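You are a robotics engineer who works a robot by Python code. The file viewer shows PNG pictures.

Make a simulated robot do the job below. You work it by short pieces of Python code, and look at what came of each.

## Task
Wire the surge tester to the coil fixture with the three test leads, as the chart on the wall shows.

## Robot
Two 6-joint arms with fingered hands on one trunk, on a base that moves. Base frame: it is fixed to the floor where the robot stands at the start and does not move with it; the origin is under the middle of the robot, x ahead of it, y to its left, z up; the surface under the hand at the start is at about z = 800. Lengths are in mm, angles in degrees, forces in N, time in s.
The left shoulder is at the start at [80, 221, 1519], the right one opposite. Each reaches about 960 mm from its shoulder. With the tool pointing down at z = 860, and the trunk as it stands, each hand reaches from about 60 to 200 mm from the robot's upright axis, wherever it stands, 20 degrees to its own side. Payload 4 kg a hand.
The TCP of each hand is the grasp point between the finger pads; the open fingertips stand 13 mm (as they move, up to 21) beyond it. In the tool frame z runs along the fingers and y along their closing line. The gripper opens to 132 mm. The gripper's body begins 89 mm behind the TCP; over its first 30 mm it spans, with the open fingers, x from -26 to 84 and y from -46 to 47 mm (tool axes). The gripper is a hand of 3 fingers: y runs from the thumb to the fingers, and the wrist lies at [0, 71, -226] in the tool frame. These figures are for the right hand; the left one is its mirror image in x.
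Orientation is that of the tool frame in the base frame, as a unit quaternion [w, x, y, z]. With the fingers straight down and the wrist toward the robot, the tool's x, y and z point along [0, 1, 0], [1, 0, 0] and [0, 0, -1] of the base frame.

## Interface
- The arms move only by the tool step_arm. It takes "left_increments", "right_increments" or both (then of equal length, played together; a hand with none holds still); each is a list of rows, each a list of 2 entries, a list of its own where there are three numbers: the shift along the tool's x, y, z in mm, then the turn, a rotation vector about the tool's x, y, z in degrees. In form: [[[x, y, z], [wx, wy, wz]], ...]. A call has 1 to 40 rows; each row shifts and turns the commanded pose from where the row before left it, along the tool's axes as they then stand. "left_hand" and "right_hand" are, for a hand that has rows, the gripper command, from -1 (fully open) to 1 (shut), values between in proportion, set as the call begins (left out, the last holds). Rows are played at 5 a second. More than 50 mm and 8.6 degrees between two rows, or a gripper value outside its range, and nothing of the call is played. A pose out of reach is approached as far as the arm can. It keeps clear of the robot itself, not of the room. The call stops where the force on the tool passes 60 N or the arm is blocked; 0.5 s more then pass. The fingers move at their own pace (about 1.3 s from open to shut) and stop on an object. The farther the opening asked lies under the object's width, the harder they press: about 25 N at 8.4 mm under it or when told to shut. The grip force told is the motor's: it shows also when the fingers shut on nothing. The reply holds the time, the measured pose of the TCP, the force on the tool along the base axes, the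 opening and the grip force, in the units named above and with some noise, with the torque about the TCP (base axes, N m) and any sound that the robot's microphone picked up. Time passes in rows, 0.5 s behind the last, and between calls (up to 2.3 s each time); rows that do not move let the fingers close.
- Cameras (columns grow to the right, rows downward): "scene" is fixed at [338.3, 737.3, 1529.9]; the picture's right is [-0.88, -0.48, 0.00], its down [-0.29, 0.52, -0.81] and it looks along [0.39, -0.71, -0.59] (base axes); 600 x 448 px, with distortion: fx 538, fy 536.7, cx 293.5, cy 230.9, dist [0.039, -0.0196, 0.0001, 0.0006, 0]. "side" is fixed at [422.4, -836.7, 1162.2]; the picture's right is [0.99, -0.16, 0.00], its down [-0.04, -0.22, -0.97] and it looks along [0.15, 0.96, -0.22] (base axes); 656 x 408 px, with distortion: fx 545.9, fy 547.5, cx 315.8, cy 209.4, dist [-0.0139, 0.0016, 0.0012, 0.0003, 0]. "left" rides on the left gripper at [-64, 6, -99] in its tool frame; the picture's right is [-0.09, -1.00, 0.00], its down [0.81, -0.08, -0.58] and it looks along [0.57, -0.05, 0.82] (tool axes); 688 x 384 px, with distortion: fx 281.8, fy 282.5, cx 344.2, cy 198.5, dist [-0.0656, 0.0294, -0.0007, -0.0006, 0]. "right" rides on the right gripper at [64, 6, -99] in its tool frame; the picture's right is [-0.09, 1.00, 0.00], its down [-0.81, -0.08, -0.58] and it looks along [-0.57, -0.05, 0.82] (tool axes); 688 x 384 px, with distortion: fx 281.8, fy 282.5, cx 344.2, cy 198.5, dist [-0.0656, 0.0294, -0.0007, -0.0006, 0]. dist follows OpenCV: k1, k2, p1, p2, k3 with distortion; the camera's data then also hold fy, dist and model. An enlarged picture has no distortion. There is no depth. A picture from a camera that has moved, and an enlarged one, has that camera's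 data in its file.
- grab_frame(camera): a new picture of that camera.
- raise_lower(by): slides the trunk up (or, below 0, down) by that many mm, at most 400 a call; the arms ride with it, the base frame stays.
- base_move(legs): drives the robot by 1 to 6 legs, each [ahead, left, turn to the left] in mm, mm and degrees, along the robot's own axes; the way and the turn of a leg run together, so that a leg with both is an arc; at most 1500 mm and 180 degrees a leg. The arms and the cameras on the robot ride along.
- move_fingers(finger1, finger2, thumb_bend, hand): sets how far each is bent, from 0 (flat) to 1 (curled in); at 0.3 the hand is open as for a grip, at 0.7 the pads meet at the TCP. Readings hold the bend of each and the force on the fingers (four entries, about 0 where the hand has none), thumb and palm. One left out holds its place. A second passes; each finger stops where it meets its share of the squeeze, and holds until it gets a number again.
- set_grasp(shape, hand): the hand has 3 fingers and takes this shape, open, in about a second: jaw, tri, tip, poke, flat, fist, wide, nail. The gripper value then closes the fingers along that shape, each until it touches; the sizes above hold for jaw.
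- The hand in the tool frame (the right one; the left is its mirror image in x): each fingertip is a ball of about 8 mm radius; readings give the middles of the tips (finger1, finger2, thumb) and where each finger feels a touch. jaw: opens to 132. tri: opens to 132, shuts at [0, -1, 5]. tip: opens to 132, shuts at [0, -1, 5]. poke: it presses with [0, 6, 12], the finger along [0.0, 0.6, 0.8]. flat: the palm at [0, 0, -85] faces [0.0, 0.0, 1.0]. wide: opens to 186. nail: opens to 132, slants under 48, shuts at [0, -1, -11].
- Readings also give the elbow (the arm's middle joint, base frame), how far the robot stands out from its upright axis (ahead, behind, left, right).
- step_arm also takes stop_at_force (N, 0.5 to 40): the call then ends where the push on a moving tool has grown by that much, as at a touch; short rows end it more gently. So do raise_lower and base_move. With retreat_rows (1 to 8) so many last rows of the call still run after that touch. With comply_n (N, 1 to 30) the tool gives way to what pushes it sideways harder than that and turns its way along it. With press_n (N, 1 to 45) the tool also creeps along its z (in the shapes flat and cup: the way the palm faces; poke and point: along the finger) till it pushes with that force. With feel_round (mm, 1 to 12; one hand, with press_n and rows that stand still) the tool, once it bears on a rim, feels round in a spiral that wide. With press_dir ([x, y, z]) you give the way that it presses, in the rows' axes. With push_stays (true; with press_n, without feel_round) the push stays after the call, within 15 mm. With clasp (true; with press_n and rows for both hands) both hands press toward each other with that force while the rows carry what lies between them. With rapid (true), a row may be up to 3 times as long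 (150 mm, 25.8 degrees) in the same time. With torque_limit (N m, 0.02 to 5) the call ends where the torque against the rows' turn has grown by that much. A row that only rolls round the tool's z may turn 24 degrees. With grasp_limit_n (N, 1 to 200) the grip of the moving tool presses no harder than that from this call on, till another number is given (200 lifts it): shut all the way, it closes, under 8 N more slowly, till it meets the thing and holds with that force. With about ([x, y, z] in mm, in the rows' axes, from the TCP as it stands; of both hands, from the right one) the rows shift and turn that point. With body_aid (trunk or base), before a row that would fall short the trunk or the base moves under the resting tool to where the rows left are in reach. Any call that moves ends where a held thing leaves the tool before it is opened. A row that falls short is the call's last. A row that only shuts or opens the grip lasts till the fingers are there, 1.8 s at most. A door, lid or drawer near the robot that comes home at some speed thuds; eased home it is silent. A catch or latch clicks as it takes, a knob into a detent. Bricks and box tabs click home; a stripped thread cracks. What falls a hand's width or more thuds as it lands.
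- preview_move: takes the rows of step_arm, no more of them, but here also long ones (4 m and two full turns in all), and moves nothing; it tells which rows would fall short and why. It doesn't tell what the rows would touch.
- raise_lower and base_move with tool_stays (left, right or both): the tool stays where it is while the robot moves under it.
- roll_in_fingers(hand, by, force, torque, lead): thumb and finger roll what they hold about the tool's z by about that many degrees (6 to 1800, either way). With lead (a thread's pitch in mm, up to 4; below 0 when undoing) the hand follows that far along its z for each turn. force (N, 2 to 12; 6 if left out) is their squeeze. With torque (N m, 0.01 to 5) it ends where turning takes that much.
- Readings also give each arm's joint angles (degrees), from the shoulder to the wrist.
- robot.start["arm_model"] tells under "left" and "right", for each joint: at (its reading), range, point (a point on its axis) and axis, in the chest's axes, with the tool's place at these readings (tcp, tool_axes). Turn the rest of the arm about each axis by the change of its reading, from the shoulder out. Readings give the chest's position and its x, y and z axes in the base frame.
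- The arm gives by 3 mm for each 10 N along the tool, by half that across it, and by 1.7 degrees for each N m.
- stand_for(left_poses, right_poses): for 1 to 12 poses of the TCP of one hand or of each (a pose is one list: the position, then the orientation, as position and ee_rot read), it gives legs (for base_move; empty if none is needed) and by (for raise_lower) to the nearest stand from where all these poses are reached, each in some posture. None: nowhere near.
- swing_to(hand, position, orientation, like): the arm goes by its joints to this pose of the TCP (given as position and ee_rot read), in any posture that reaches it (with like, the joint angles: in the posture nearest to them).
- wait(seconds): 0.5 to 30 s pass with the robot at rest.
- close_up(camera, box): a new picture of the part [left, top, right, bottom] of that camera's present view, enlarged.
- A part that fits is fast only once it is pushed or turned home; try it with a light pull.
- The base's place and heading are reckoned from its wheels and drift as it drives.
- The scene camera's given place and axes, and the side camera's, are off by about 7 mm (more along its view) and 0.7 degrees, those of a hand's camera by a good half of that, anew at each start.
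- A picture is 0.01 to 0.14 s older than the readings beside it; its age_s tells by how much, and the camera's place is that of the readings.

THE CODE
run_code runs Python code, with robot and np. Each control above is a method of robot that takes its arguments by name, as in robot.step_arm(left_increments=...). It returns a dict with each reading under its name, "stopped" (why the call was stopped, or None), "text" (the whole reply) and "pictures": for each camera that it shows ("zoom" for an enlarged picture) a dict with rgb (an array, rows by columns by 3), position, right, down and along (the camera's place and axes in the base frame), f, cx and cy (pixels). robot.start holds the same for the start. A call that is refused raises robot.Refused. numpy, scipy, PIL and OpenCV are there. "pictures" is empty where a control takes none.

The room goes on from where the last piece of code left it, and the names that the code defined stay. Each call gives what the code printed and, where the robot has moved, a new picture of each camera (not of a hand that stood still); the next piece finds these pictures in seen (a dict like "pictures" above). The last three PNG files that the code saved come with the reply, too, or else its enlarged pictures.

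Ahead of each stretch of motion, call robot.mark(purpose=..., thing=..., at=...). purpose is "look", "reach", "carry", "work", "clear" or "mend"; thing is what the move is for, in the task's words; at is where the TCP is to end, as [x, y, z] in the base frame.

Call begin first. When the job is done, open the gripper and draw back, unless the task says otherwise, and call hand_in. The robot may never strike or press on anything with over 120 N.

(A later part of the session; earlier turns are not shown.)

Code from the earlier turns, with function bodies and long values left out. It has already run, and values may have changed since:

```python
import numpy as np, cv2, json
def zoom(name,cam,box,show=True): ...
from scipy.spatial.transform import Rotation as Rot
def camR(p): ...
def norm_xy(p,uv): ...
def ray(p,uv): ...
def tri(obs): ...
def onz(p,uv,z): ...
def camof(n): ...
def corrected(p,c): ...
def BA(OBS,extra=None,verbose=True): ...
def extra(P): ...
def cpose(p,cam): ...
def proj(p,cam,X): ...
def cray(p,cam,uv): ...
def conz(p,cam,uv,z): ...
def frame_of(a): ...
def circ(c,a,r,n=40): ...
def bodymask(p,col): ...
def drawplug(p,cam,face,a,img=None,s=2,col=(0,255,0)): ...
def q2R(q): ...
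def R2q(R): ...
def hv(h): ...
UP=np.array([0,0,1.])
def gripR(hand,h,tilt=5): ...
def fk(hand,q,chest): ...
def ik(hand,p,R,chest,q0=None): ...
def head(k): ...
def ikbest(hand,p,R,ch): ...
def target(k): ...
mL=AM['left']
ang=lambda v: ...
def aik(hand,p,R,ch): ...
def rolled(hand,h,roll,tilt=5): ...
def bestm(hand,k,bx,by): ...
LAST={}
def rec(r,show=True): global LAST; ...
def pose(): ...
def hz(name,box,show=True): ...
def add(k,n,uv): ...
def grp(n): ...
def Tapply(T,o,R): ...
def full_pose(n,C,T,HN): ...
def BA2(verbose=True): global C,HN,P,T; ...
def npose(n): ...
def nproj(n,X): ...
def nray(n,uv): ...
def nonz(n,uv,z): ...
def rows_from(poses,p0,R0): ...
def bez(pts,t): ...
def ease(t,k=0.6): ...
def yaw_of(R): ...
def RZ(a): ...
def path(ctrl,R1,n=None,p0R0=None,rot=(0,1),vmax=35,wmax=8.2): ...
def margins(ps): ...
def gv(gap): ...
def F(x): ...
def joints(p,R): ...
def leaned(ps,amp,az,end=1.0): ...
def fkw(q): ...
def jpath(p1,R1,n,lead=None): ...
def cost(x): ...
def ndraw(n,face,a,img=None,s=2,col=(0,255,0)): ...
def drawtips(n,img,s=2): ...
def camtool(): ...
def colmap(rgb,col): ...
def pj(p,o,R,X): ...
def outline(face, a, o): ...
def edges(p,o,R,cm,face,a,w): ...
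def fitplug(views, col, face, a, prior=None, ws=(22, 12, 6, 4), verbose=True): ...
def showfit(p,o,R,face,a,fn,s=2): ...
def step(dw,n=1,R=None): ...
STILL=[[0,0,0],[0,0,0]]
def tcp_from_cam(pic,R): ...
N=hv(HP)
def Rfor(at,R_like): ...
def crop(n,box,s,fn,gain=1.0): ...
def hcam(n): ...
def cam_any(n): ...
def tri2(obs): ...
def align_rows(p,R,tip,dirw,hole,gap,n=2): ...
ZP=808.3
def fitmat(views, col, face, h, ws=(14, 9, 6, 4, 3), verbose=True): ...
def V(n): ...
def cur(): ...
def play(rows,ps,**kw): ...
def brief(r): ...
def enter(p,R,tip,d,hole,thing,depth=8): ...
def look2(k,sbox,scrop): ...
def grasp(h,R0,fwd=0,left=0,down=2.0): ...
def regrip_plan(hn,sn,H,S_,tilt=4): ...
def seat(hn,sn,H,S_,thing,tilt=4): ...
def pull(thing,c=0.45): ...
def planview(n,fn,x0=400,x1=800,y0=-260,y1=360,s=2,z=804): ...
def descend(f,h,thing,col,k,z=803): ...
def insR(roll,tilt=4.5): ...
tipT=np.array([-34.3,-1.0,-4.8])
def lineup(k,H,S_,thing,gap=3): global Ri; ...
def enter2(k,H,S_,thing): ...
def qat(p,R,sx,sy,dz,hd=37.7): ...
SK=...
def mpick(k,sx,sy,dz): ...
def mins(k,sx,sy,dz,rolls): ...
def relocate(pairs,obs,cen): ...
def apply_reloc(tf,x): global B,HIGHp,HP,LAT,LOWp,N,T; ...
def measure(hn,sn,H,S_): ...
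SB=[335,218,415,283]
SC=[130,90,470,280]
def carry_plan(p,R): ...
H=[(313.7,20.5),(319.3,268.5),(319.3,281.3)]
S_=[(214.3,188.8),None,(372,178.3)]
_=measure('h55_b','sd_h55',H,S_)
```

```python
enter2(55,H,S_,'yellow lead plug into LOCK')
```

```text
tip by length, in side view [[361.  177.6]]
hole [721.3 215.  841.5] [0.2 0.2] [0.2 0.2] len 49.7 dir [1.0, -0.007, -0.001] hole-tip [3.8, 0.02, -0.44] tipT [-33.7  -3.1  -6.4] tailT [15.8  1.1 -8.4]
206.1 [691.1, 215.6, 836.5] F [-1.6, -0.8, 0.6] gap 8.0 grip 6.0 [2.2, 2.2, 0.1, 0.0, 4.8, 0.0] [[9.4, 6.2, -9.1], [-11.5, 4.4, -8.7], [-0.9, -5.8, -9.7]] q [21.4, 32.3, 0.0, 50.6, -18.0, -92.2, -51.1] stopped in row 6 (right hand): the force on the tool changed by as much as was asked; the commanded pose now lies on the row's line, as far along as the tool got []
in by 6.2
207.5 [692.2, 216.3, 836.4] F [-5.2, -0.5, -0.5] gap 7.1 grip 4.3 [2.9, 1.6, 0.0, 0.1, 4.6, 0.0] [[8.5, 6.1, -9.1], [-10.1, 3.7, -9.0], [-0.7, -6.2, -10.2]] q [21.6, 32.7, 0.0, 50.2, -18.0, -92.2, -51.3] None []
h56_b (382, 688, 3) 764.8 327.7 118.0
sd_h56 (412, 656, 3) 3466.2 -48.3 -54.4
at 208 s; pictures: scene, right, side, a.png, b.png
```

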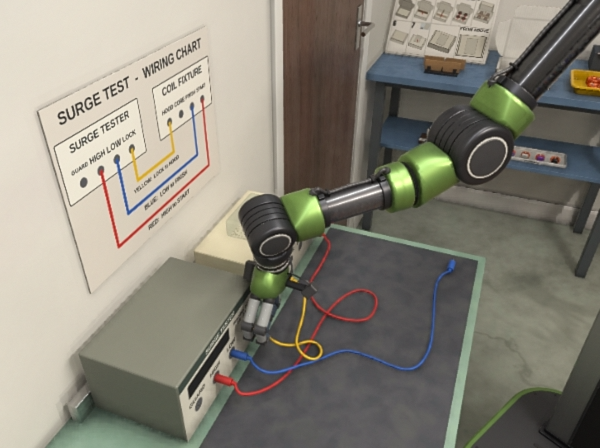

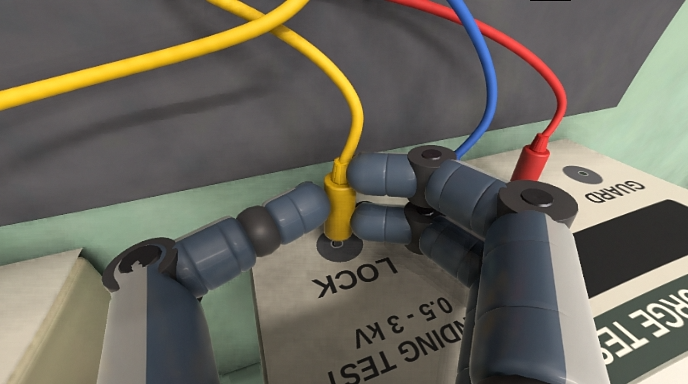

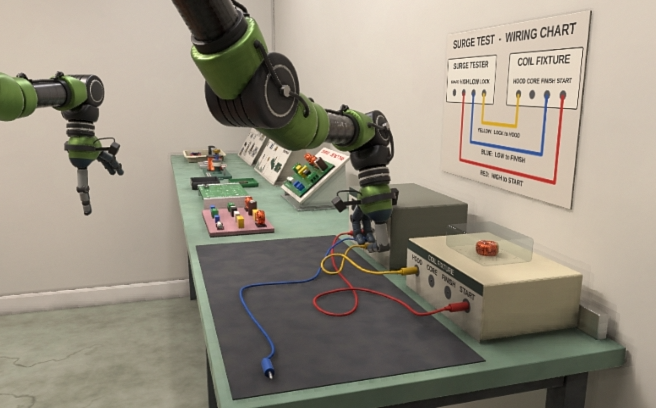

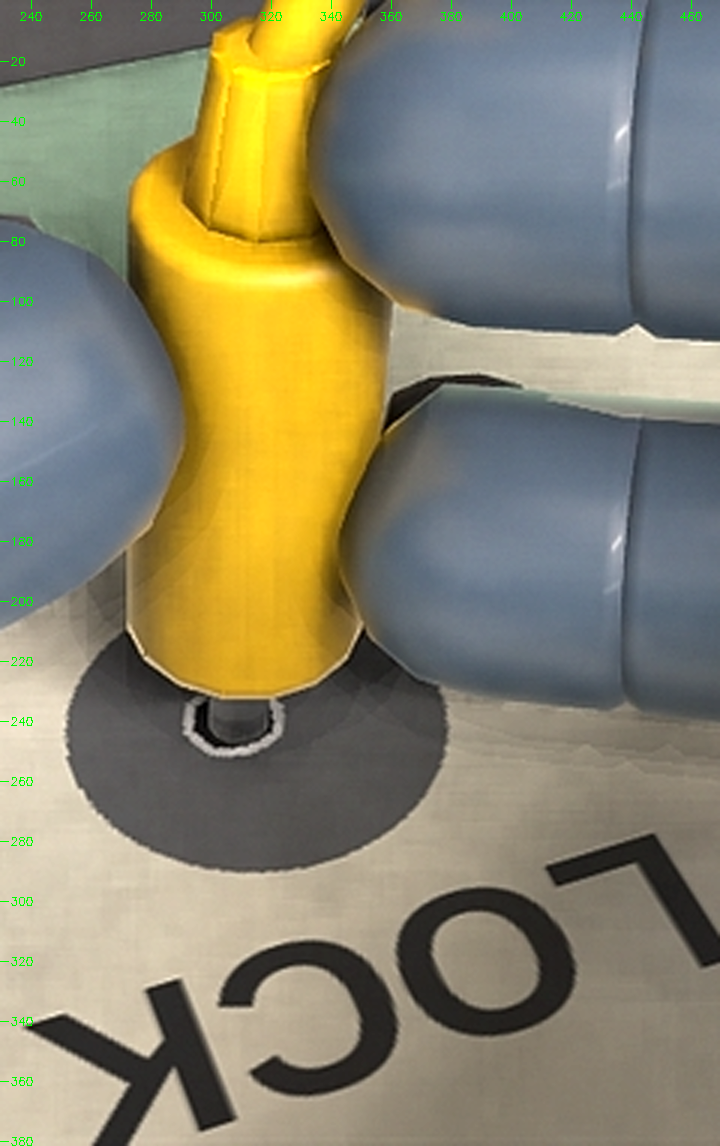

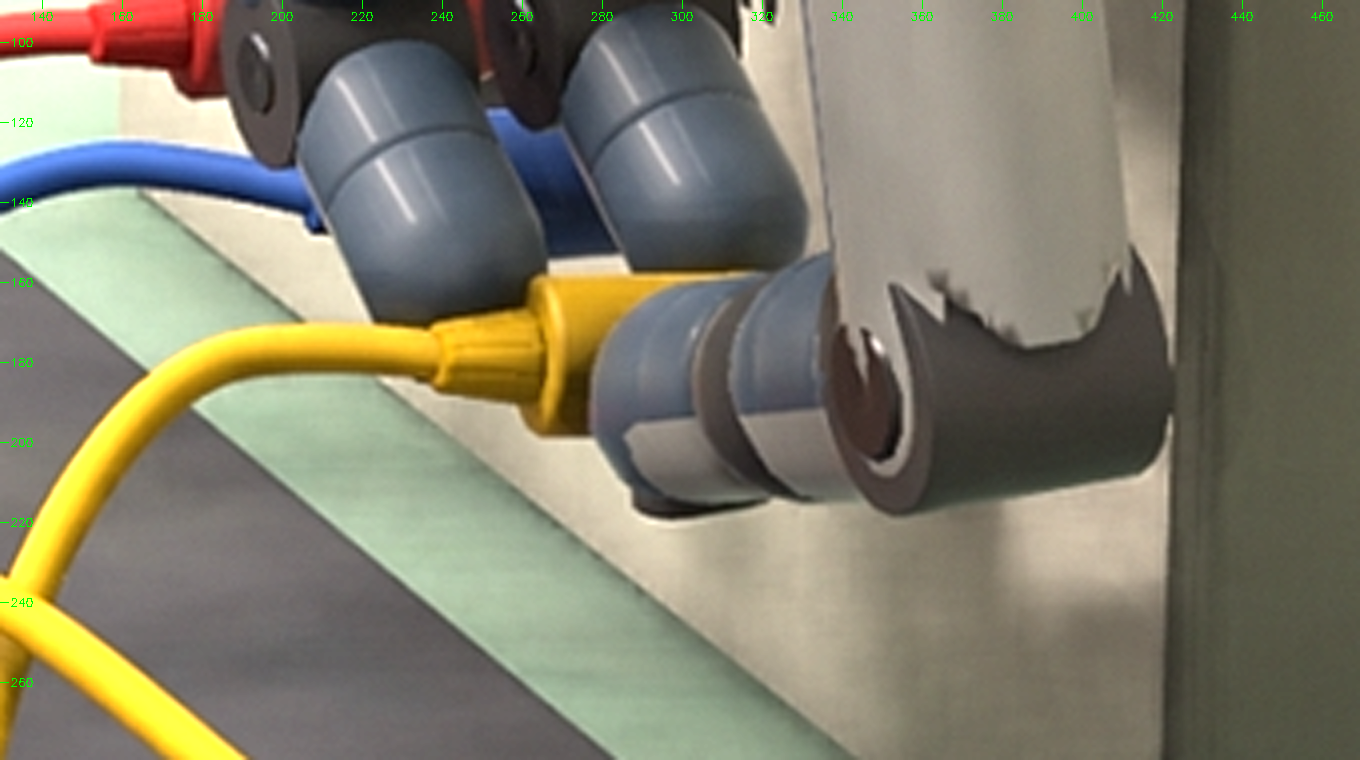

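```python
p,R=cur();L_=np.cross(UP,N)
robot.mark(purpose='work',thing='yellow lead plug into LOCK',at=F(p+N*12-UP*2))
r=rec(robot.step_arm(right_increments=step(-UP*2.3-L_*1.0,1,R)+step(N*15,8,R), right_hand=1, grasp_limit_n=16, stop_at_force=20),False);brief(r)
look2(57,SB,SC)
```

```text
209.8 [704.1, 215.8, 834.1] F [-15.8, -4.1, 3.5] gap 6.2 grip 15.2 [10.0, 8.1, 0.1, 0.0, 14.3, 2.8] [[8.5, 6.9, -8.3], [-10.8, 6.0, -9.4], [-1.3, -4.7, -11.5]] q [22.2, 34.8, 0.0, 45.8, -18.4, -89.6, -51.2] None ['heard: snap']
h57_b (382, 688, 3) 764.8 327.7 118.0
sd_h57 (412, 656, 3) 3466.2 -48.3 -54.4
at 210 s; pictures: scene, right, side, a.png, b.png
```

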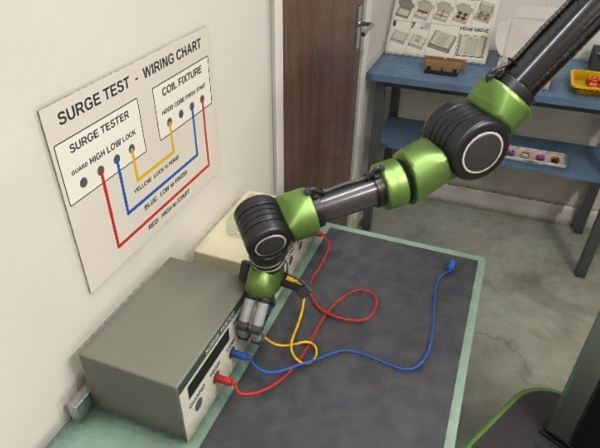

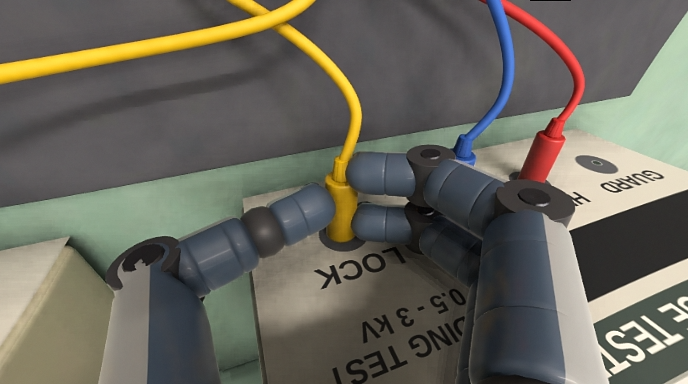

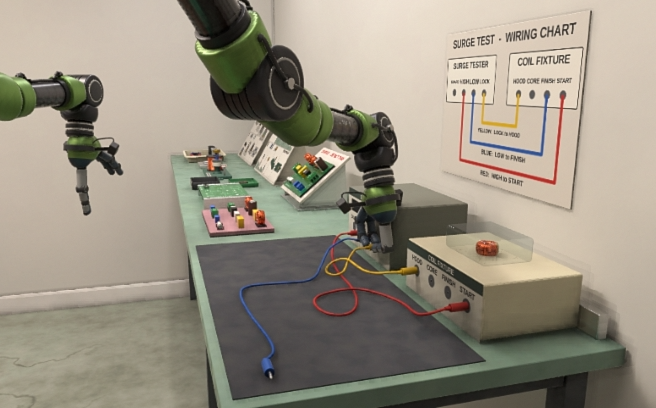

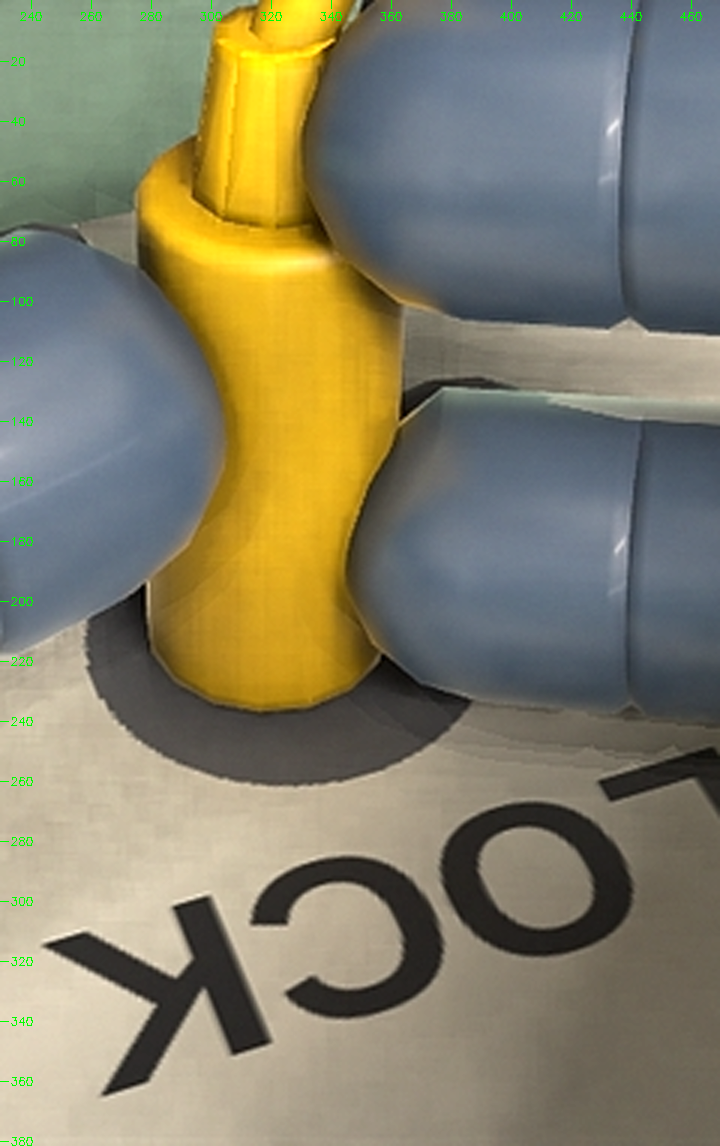

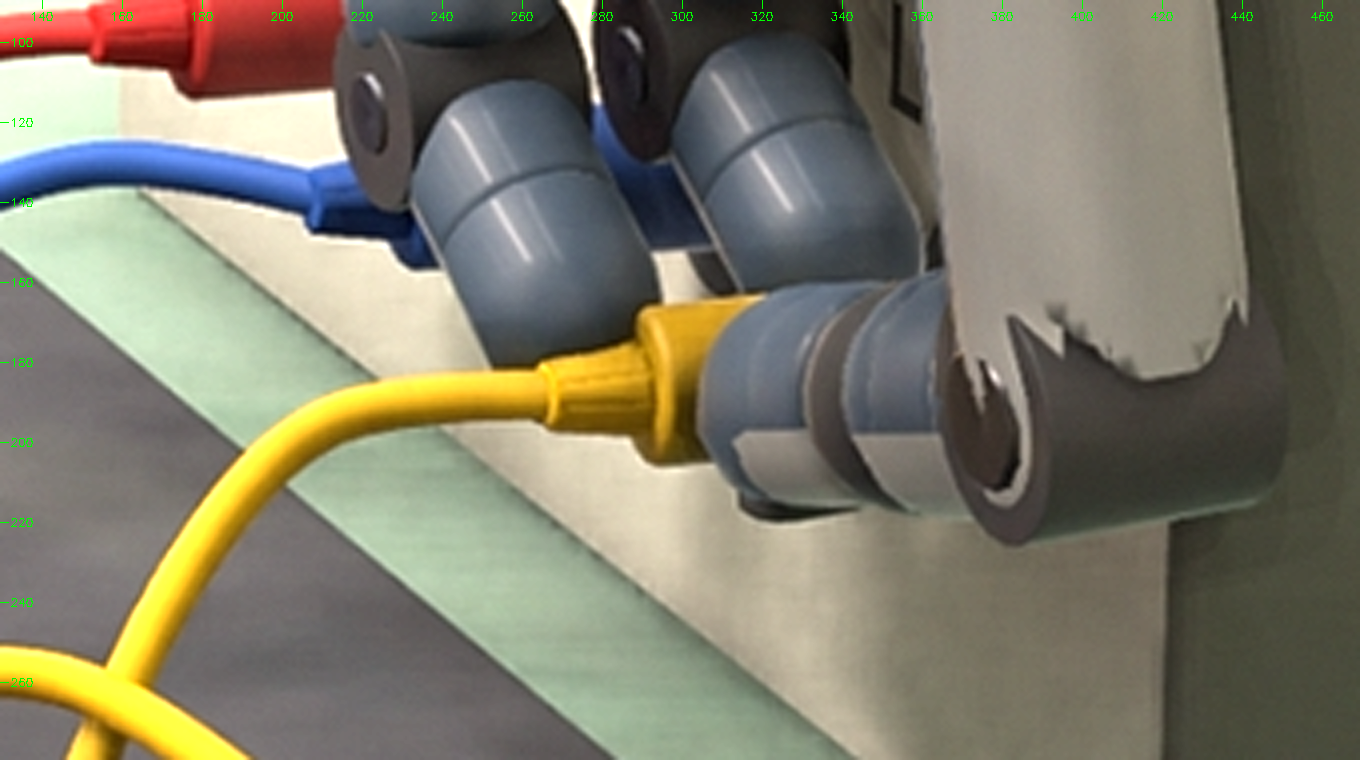

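```python
r=pull('yellow lead plug in LOCK',0.38)
zoom('sd_b58','side',[230,345,310,400],False);zoom('sc_b58','scene',[420,240,480,290],False)
fB,hB=fitmat([V('sd_b58'),V('sc_b58')],'B',np.array([474,-200,ZP]),-82.5)
showfit(*V('sd_b58'),fB,hv(hB),'a.png');showfit(*V('sc_b58'),fB,hv(hB),'b.png')
print(LAST['robot x, y, heading'],LAST['chest position'],LAST['left_position'],LAST['trunk travel left (down, up)'])
```

```text
212.1 [700.6, 216.7, 833.9] F [4.3, -0.2, 1.2] gap 6.8 grip 5.2 [1.8, 2.8, 0.1, 0.0, 5.6, 0.0] [[10.3, 4.2, -8.2], [-10.7, 5.1, -9.1], [-0.5, -5.6, -10.0]] q [22.0, 33.6, 0.0, 48.3, -18.2, -90.9, -51.3] None []
sd_b58 (412, 656, 3) 4091.1 671.7 -1013.6
sc_b58 (447, 600, 3) 4809.7 -1093.5 -81.1
mat fit [474.2, -198.24, -82.71] [52, 75] 0.49
[77.4, -237.3, 71.1] [79.8, -234.0, 1450.6] [104.3, 521.2, 918.3] [-703.0, 137.0]
at 212 s; pictures: scene, side, a.png, b.png
```

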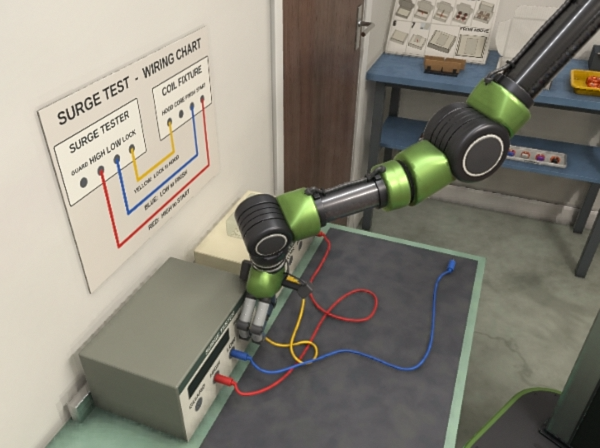

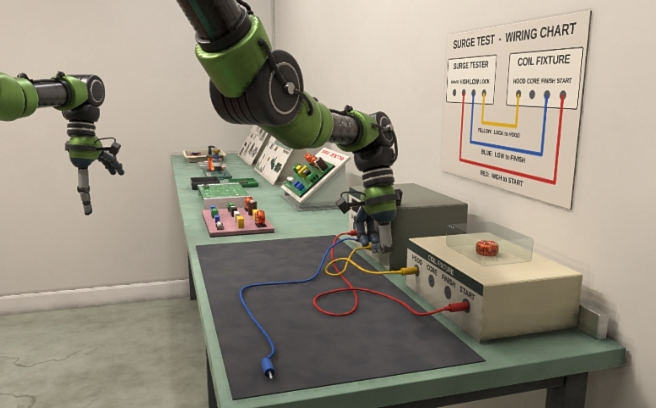

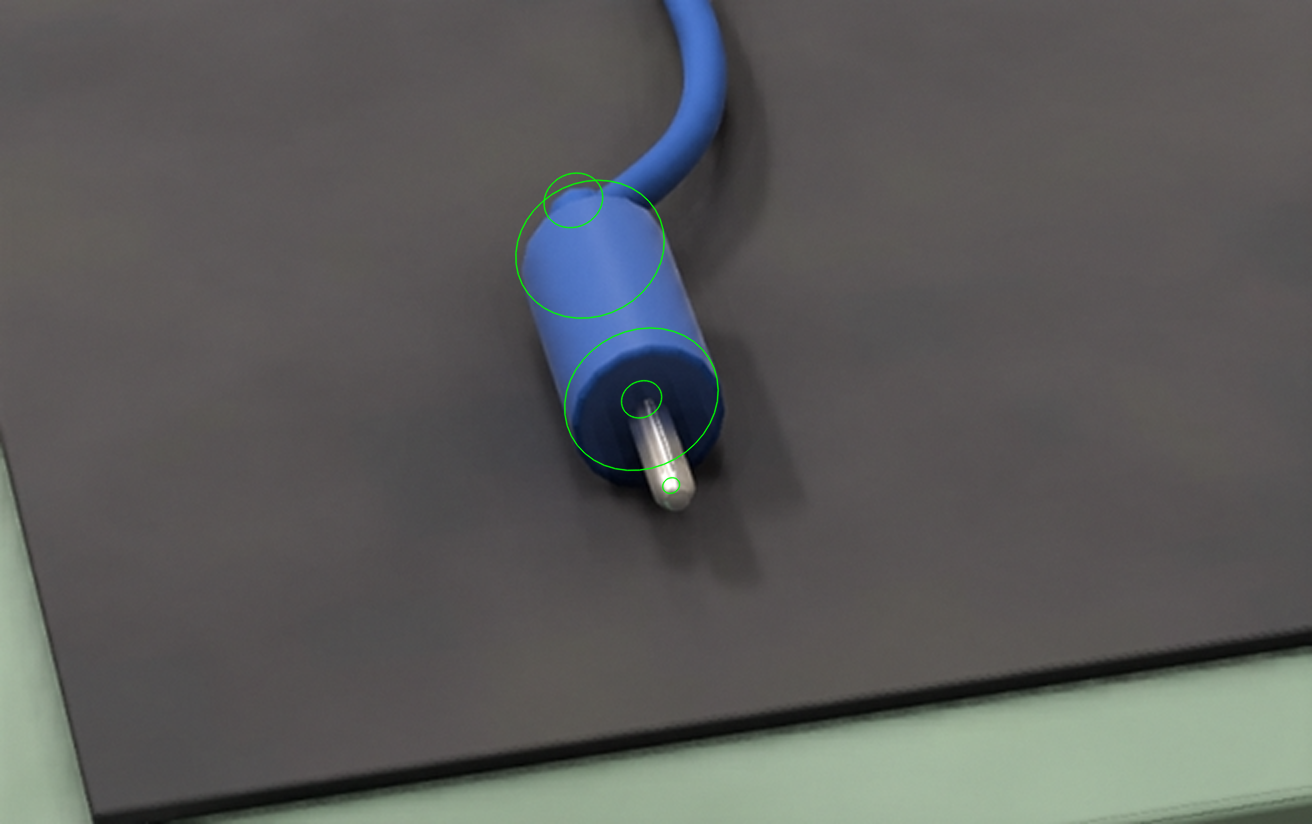

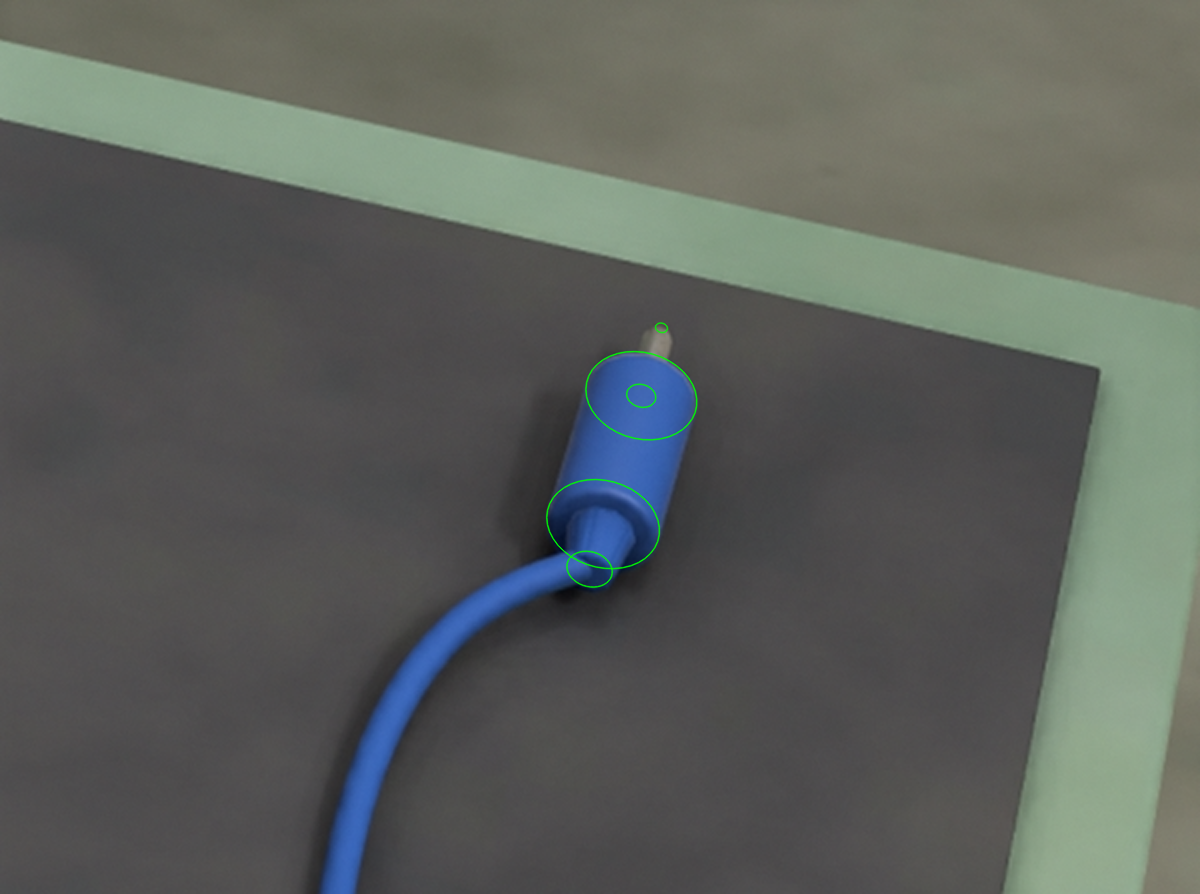

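```python
fB=np.array([474.2,-199,ZP]);hB=-82.6
RgB=gripR('right',hB,3);gB=fB-hv(hB)*19.9;gB[2]=800
def need(roll):
    Ri=insR(roll);e=np.array(SK['FINISH'])-N*11-Ri@tipT+UP*1.5
    return [(gB,RgB),(gB+UP*50,RgB),((gB+e)/2+UP*50,gripR('right',-35,3)),(e,Ri),(e+N*25,Ri),(e+N*20+UP*40,Ri)]
def marg(ps,x,y,hd,z):
    A=RZ(hd);ch=np.array([x,y,z]);return min(aik('right',A.T@(p-ch),A.T@R,np.zeros(3))[1] for p,R in ps)
x0,y0,h0=LAST['robot x, y, heading']
for hd in (71,60,50,38,25,10):
    row=[]
    for y in (-237,-150,-50,50,150,245):
        best=(-999,)
        for dn in (40,0,-40):
            x=(dn-y*N[1])/N[0]
            for z in (1410,1450,1490,1530):
                for roll in (0,8):
                    m=marg(need(roll),x,y,hd,z)
                    if m>best[0]+0.5: best=(round(m),dn,z,roll)
        row.append(best)
    print(hd,row)
print(joints(gB,RgB))
print(mL['range'])
```

```text
71 [(-6, 40, 1530, 0), (-5, 40, 1530, 0), (-1, 40, 1530, 0), (3, 0, 1530, 0), (-4, -40, 1450, 0), (-10, -40, 1410, 0)]
60 [(-7, 40, 1530, 0), (-7, 40, 1530, 0), (-4, 40, 1530, 0), (2, 40, 1530, 0), (8, 0, 1530, 0), (4, -40, 1450, 0)]
50 [(-7, 40, 1530, 0), (-7, 40, 1530, 0), (-6, 40, 1530, 0), (-1, 40, 1530, 0), (5, 40, 1530, 0), (12, 40, 1530, 0)]
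38 [(-12, 40, 1490, 8), (-7, 40, 1530, 0), (-8, 40, 1530, 0), (-4, 40, 1530, 0), (2, 40, 1530, 0), (9, 40, 1530, 0)]
25 [(-22, 40, 1410, 8), (-13, 40, 1490, 8), (-8, 40, 1530, 8), (-6, 40, 1530, 0), (-1, 40, 1530, 0), (-1, 40, 1490, 0)]
10 [(-138, 40, 1410, 8), (-103, 40, 1410, 8), (-21, 40, 1450, 8), (-20, 40, 1450, 0), (-16, 40, 1450, 0), (-9, 40, 1450, 0)]
(array([  52.3,  -20.9,    0. ,  106.9,    6.4, -125.7,   14.4]), np.float64(-10.724863590668761))
[[-107.0, 107.0], [-66.0, 124.0], [0.0, 0.0], [2.0, 147.0], [-164.0, 164.0], [-115.0, 115.0], [-172.0, 172.0]]
at 212 s; pictures: none, as the robot has not moved
```

```python
for z in (1450,1490,1530,1560,1585):
    print(z,[round(marg([(gB,RgB),(gB+UP*30,RgB)],x0-d*N[0],y0-d*N[1],h0,z),1) for d in (0,60,120,180)], [round(marg(need(r)[3:],x0,y0,h0,z),1) for r in (0,8,16)])
res=[]
for hd in range(40,95,5):
    for y in range(-100,260,25):
        for dn in (40,20,0,-20):
            x=(dn-y*N[1])/N[0]
            for z in (1450,1470,1490,1510,1530,1550):
                m=marg(need(0),x,y,hd,z)
                if m>=6: res.append((round(np.hypot(x-x0,y-y0)+3*abs(hd-h0)),round(m,1),round(x),y,hd,z,dn))
res.sort();print(res[:15])
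print(marg(need(0),5,245,37.7,1488))
```

```text
1450 [np.float64(-15.7), np.float64(-17.7), np.float64(-18.1), np.float64(-16.9)] [np.float64(8.5), np.float64(10.8), np.float64(13.3)]
1490 [np.float64(-9.2), np.float64(-11.1), np.float64(-11.4), np.float64(-10.0)] [np.float64(13.7), np.float64(16.4), np.float64(19.3)]
1530 [np.float64(-2.8), np.float64(-4.4), np.float64(-4.4), np.float64(-2.6)] [np.float64(19.3), np.float64(22.4), np.float64(25.6)]
1560 [np.float64(2.1), np.float64(0.7), np.float64(1.1), np.float64(3.5)] [np.float64(18.6), np.float64(23.2), np.float64(26.0)]
1585 [np.float64(6.3), np.float64(5.2), np.float64(5.9), np.float64(9.2)] [np.float64(10.2), np.float64(16.6), np.float64(20.0)]
[(309, np.float64(6.5), 33, 50, 65, 1550, 40), (338, np.float64(7.4), 9, 75, 65, 1550, 20), (343, np.float64(6.9), -12, 75, 65, 1550, 0), (349, np.float64(6.6), -32, 75, 65, 1550, -20), (349, np.float64(6.6), 29, 75, 60, 1550, 40), (368, np.float64(6.4), -16, 100, 65, 1550, 0), (375, np.float64(8.2), 25, 100, 60, 1550, 40), (378, np.float64(7.5), 5, 100, 60, 1550, 20), (383, np.float64(7.1), -16, 100, 60, 1550, 0), (390, np.float64(6.6), 25, 100, 55, 1550, 40), (393, np.float64(6.0), 5, 100, 55, 1550, 20), (400, np.float64(6.7), 21, 125, 60, 1530, 40), (400, np.float64(7.8), 21, 125, 60, 1550, 40), (404, np.float64(6.1), 1, 125, 60, 1530, 20), (404, np.float64(9.2), 1, 125, 60, 1550, 20)]
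1.9648024489076192
at 212 s; pictures: none, as the robot has not moved
```

```python
def margins_z(ps,z):
    ch=np.array(LAST['chest position']);ch[2]=z;A=np.array(LAST['chest axes']).T
    return [int(aik('right',A.T@(p-ch),A.T@R,np.zeros(3))[1]) for p,R in ps]
p,R=pose();p1=p+UP*28-N*4;p2=p1+UP*10-N*28
hov=gB.copy();hov[2]=826
rows,ps=path([p2+UP*130-N*60+np.array([0,-60,0]),np.array([520,-110,900]),np.array([hov[0],hov[1],868]),hov],RgB,p0R0=(p2+UP*130,R),rot=(0.1,0.97),vmax=45)
print(len(rows),margins_z(ps,1580));print([F(q[0]) for q in ps])
Ri=insR(2);e=np.array(SK['FINISH'])-N*11-Ri@tipT+UP*1.5
rows,ps=path([gB+UP*50+N*10,np.array([560,-150,900]),e-N*80+UP*30,e-N*25+UP*2,e],Ri,p0R0=(gB+UP*12,RgB),rot=(0.1,0.8),vmax=28)
print(len(rows),margins_z(ps,1580),margins_z([(e+N*25,Ri)],1580));print([F(q[0]) for q in ps])
```

```text
20 [13, 11, 9, 6, 4, 2, 0, 0, 0, 0, 0, 1, 2, 3, 4, 4, 4, 5, 5, 6]
[[663.1, 204.4, 1001.5], [655.0, 192.8, 1000.1], [644.7, 176.1, 996.8], [632.3, 154.1, 991.4], [618.2, 126.8, 983.6], [602.6, 95.1, 973.5], [586.1, 60.0, 961.5], [569.3, 23.3, 948.0], [552.6, -13.4, 933.7], [536.6, -48.4, 919.2], [521.9, -80.2, 905.1], [509.0, -107.8, 891.7], [497.9, -130.5, 879.3], [489.0, -148.1, 868.2], [482.2, -161.0, 858.3], [477.4, -169.7, 849.5], [474.3, -175.0, 841.9], [472.6, -177.8, 835.4], [471.8, -179.0, 830.1], [471.6, -179.3, 826.0]]
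20 [7, 6, 4, 3, 1, 0, 0, 0, 2, 5, 8, 12, 17, 21, 26, 27, 24, 23, 21, 21] [15]
[[473.2, -178.9, 816.7], [476.5, -177.9, 823.0], [482.2, -175.9, 830.7], [490.7, -172.3, 839.1], [502.2, -166.9, 847.6], [516.8, -159.3, 855.4], [534.0, -149.7, 861.6], [553.3, -138.3, 865.9], [573.8, -125.6, 867.7], [594.8, -112.6, 867.2], [615.5, -99.8, 864.7], [635.1, -88.3, 860.6], [653.0, -78.4, 855.7], [668.8, -70.6, 850.7], [682.3, -64.9, 846.0], [693.4, -61.0, 842.2], [702.2, -58.5, 839.4], [708.8, -57.1, 837.6], [713.6, -56.2, 836.6], [716.8, -55.7, 836.2]]
at 212 s; pictures: none, as the robot has not moved
```

```python
def lean(ps,p0,R0,deg,pw=1.0):
    n=len(ps);out=[]
    for i,(pp,RR) in enumerate(ps):
        t=(i+1)/n;ax=-RR[:,0]
        out.append((pp,Rot.from_rotvec(ax*np.radians(deg*np.sin(np.pi*t**pw))).as_matrix()@RR))
    return rows_from(out,p0,R0),out
def to_hover(p,R):
    rows,ps=path([p-UP*35-N*50+np.array([0,-60,0]),np.array([520,-110,885]),np.array([hov[0],hov[1],862]),hov],RgB,p0R0=(p,R),rot=(0.1,0.95),vmax=45)
    return lean(ps,p,R,5)
rows,ps=to_hover(p2+UP*130,R);print(len(rows),margins_z(ps,1580),max(np.linalg.norm(r_[1]) for r_ in rows))
robot.mark(purpose='clear',thing='yellow lead plug in LOCK',at=F(p2+UP*130))
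r=rec(robot.step_arm(right_increments=[STILL]*2+step(UP*16-N*2,2,R)+step(UP*12-N*4,1,R)+step(UP*7-N*12,1,R)+step(UP*3-N*14,1,R),right_hand=gv(21)),False);brief(r)
robot.mark(purpose='reach',thing='blue lead, free plug',at=F(pose()[0]+UP*130))
r=rec(robot.raise_lower(by=130),False);brief(r);print(r['chest position'],r['left_position'],r['trunk travel left (down, up)'])
zoom('sd_h59','side',SB,False);crop('sd_h59',[100,50,470,280],3,'c.png',1.3)
rows,ps=to_hover(*pose());print(margins(ps));print(robot.preview_move(right_increments=rows)['text'])
```

```text
20 [14, 14, 12, 10, 9, 8, 7, 6, 6, 7, 7, 8, 8, 8, 8, 7, 7, 6, 6, 6] 6.940093378334329
215.4 [666.6, 211.6, 870.5] F [0.4, 0.0, 0.1] gap 20.7 grip 0.0 [0.0, 0.1, 0.0, 0.1, 0.0, 0.0] None q [19.7, 27.1, 0.0, 65.1, -18.1, -101.5, -52.3] None []
217.7 [665.9, 211.5, 1000.3] F [-0.6, 0.5, -0.2] gap 20.7 grip 0.0 [0.1, 0.0, 0.0, 0.0, 0.0, 0.0] None q [19.7, 26.9, 0.0, 65.6, -18.1, -101.9, -52.5] None []
[78.9, -234.0, 1577.2] [103.9, 522.4, 1047.9] [-833.0, 7.0]
sd_h59 (412, 656, 3) 3466.2 -48.3 -54.4
[13, 13, 11, 10, 8, 7, 6, 6, 6, 7, 7, 7, 7, 7, 7, 6, 6, 5, 5]
every row is in reach
right fingertips at the last pose, as now bent (base frame): [[490.0, -164.0, 836.0], [492.0, -188.0, 837.0], [453.0, -181.0, 837.0]]
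at 218 s; pictures: scene, right, left, side, c.png
```

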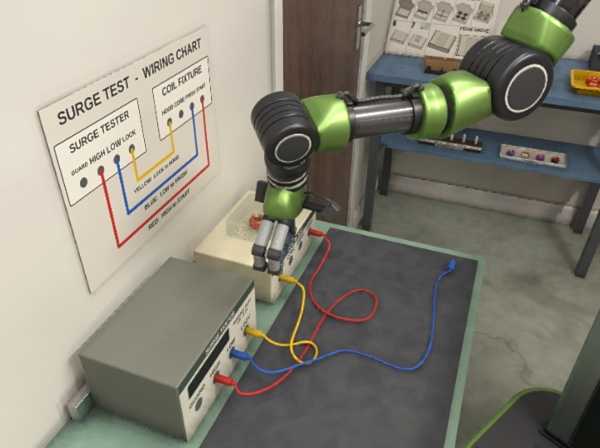

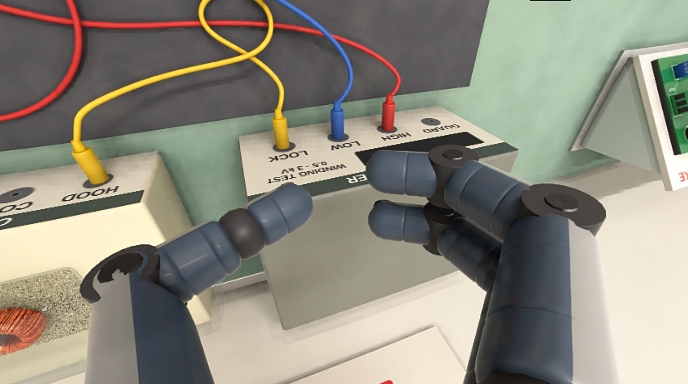

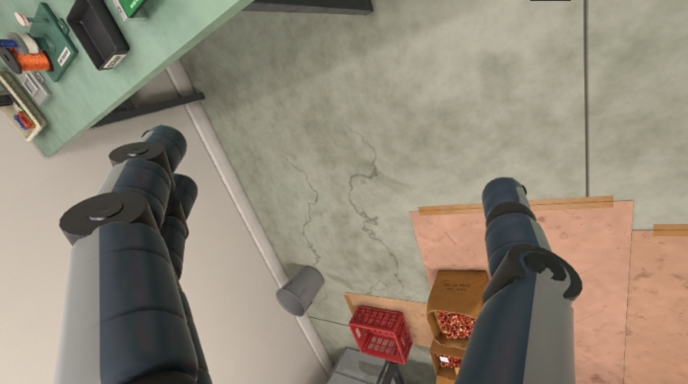

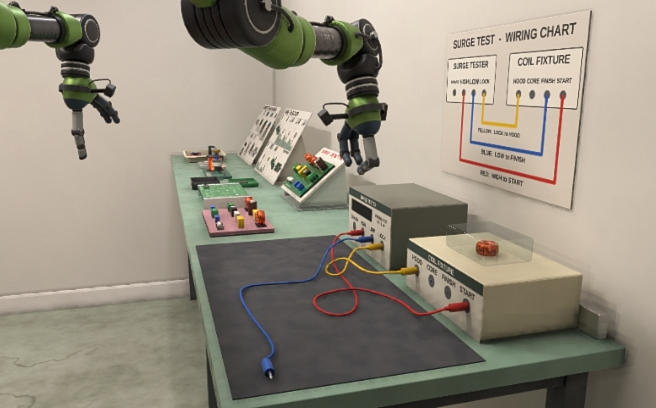

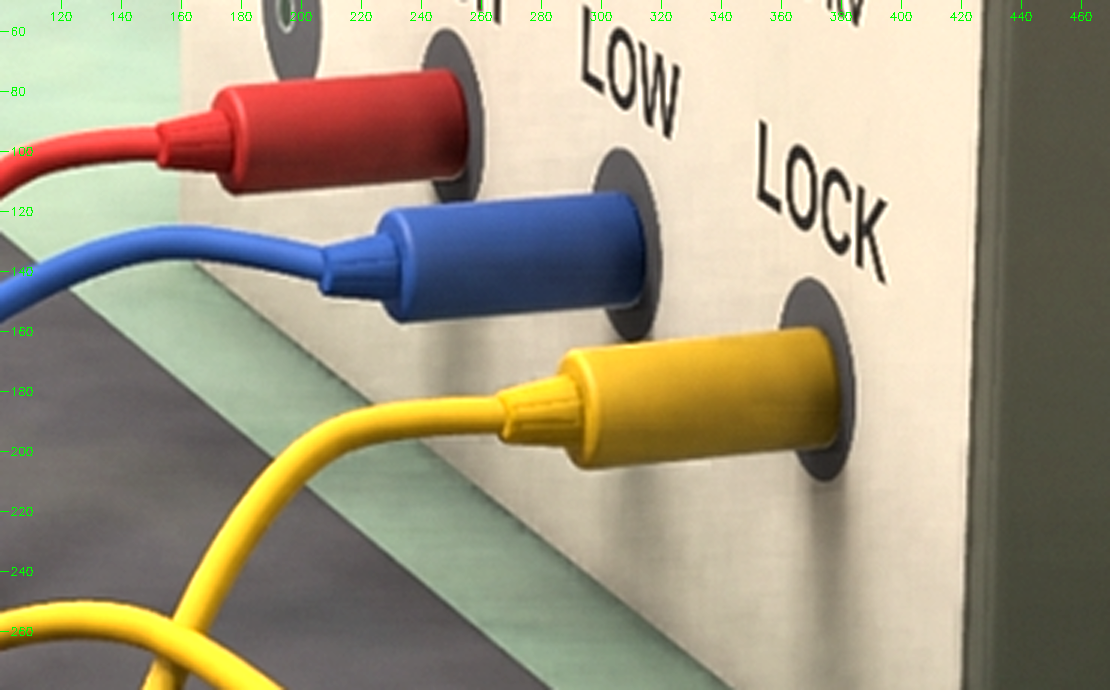

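```python
robot.mark(purpose='reach',thing='blue lead, free plug',at=F(hov))
r=play(rows+[STILL],ps);brief(r);print(r['chest position'])
hz('h60_a',[230,80,470,290],False)
f,h=fitmat([V('h60_a')],'B',fB,hB);showfit(*V('h60_a'),f,hv(h),'a.png')
zoom('sd_b60','side',[225,320,335,395],False);showfit(*V('sd_b60'),f,hv(h),'b.png')
```

```text
222.3 [471.8, -180.0, 827.5] F [0.0, 0.1, 0.2] gap 20.7 grip 0.1 [0.0, 0.1, 0.0, 0.0, 0.1, 0.0] None q [53.5, -16.0, 0.0, 85.8, 4.8, -109.6, 11.3] None []
[77.3, -235.2, 1577.3]
h60_a (382, 688, 3) 503.9 332.9 215.6
mat fit [474.04, -202.18, -82.09] [71] 0.24
sd_b60 (412, 656, 3) 3000.2 525.1 -606.1
at 222 s; pictures: scene, right, side, a.png, b.png
```

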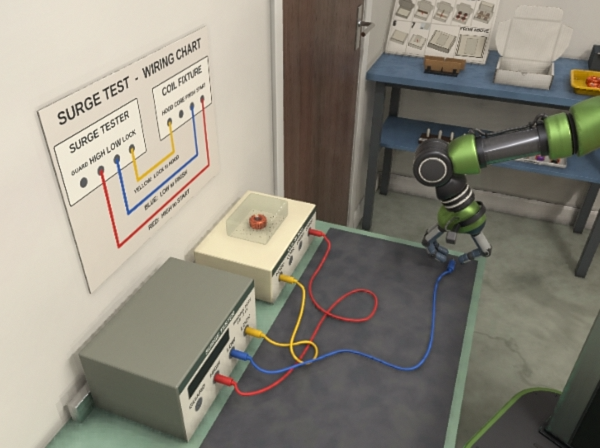

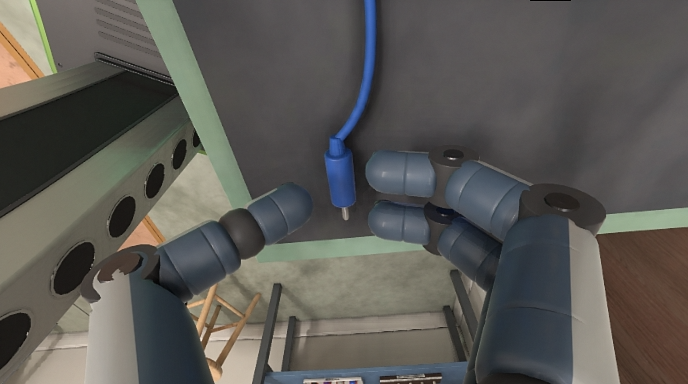

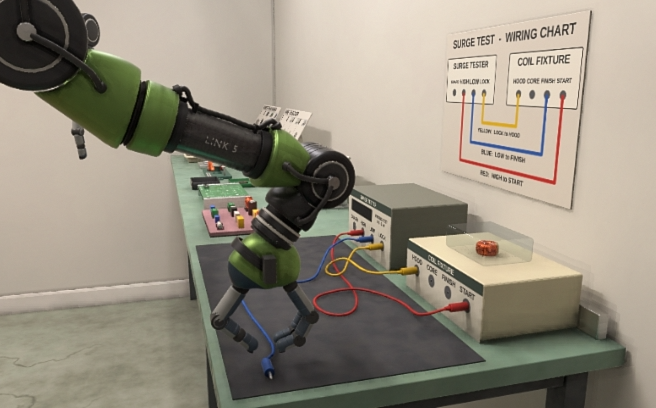

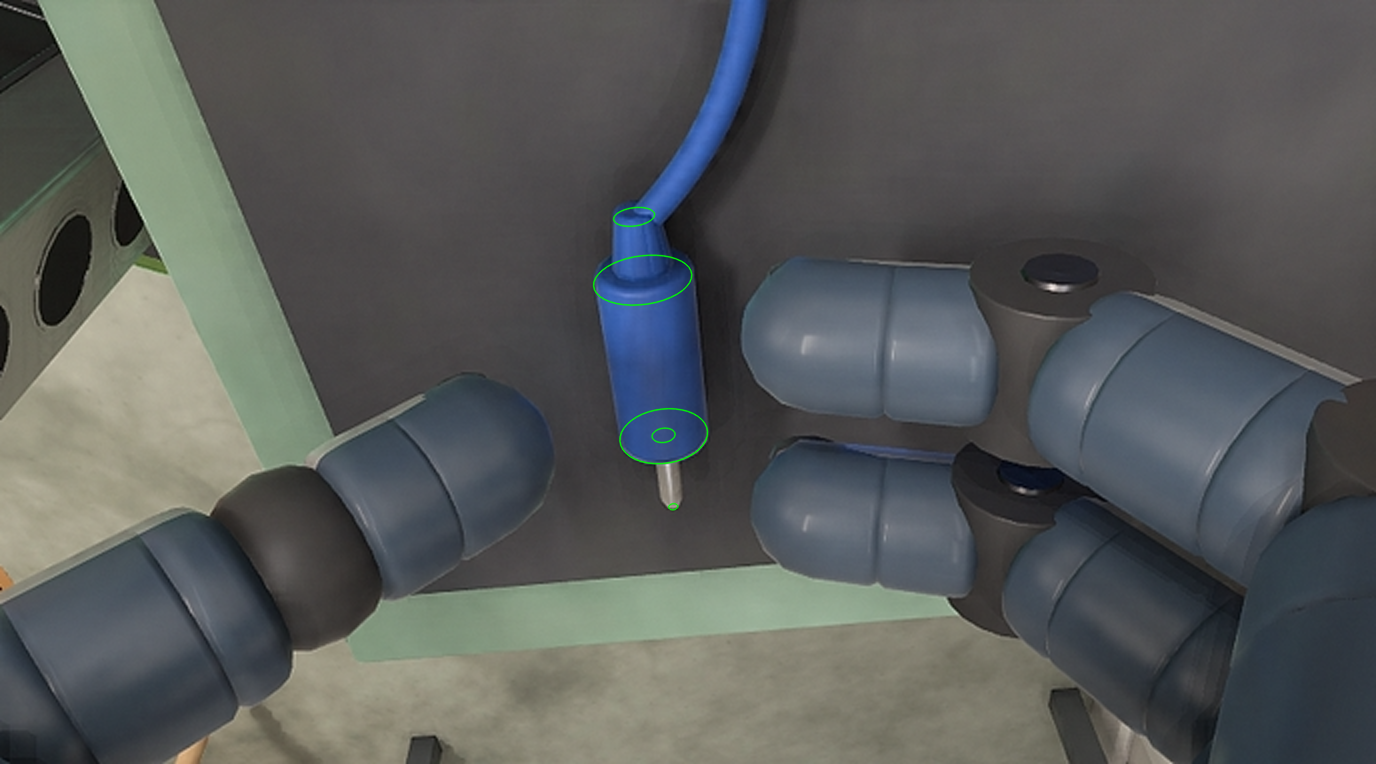

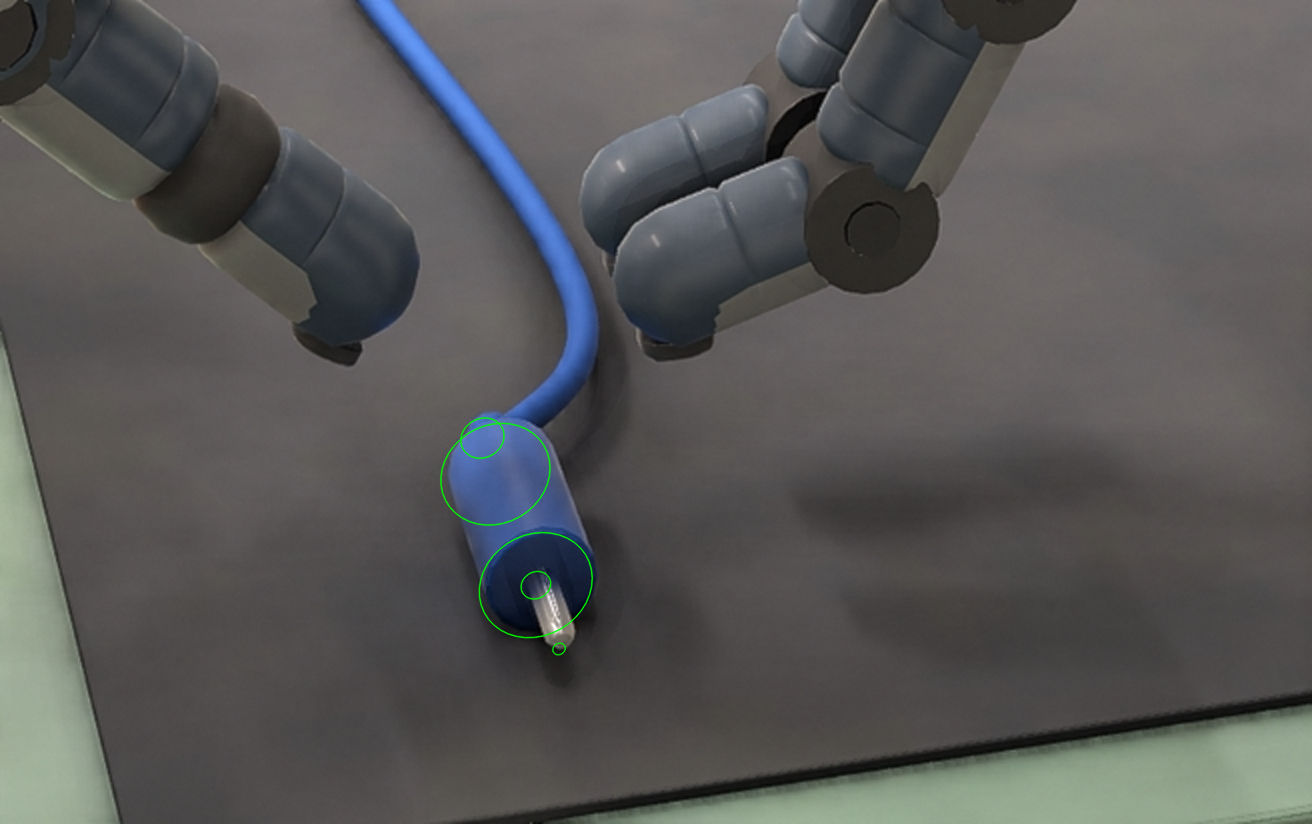

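```python
hB=-82.2
f,p0,R0=descend(f+hv(hB)*-0.7,hB,'blue lead, free plug','B',61)
```

```text
223.5 [472.3, -181.6, 801.3] F [0.5, -0.6, 1.6] gap 20.6 grip 0.0 [0.1, 0.1, 0.0, 0.0, 1.1, 0.0] [None, None, [5.6, -18.6, -2.3]] q [53.7, -14.0, 0.0, 79.0, 4.1, -105.1, 10.3] None []
h61_a (382, 688, 3) 712.5 328.8 199.8
mat fit [474.5, -202.64, -82.39] [70] 0.24
[472.4, -181.8, 801.3] face ahead 20.94 left -0.75 dh -0.2
at 224 s; pictures: scene, right, side, a.png
```

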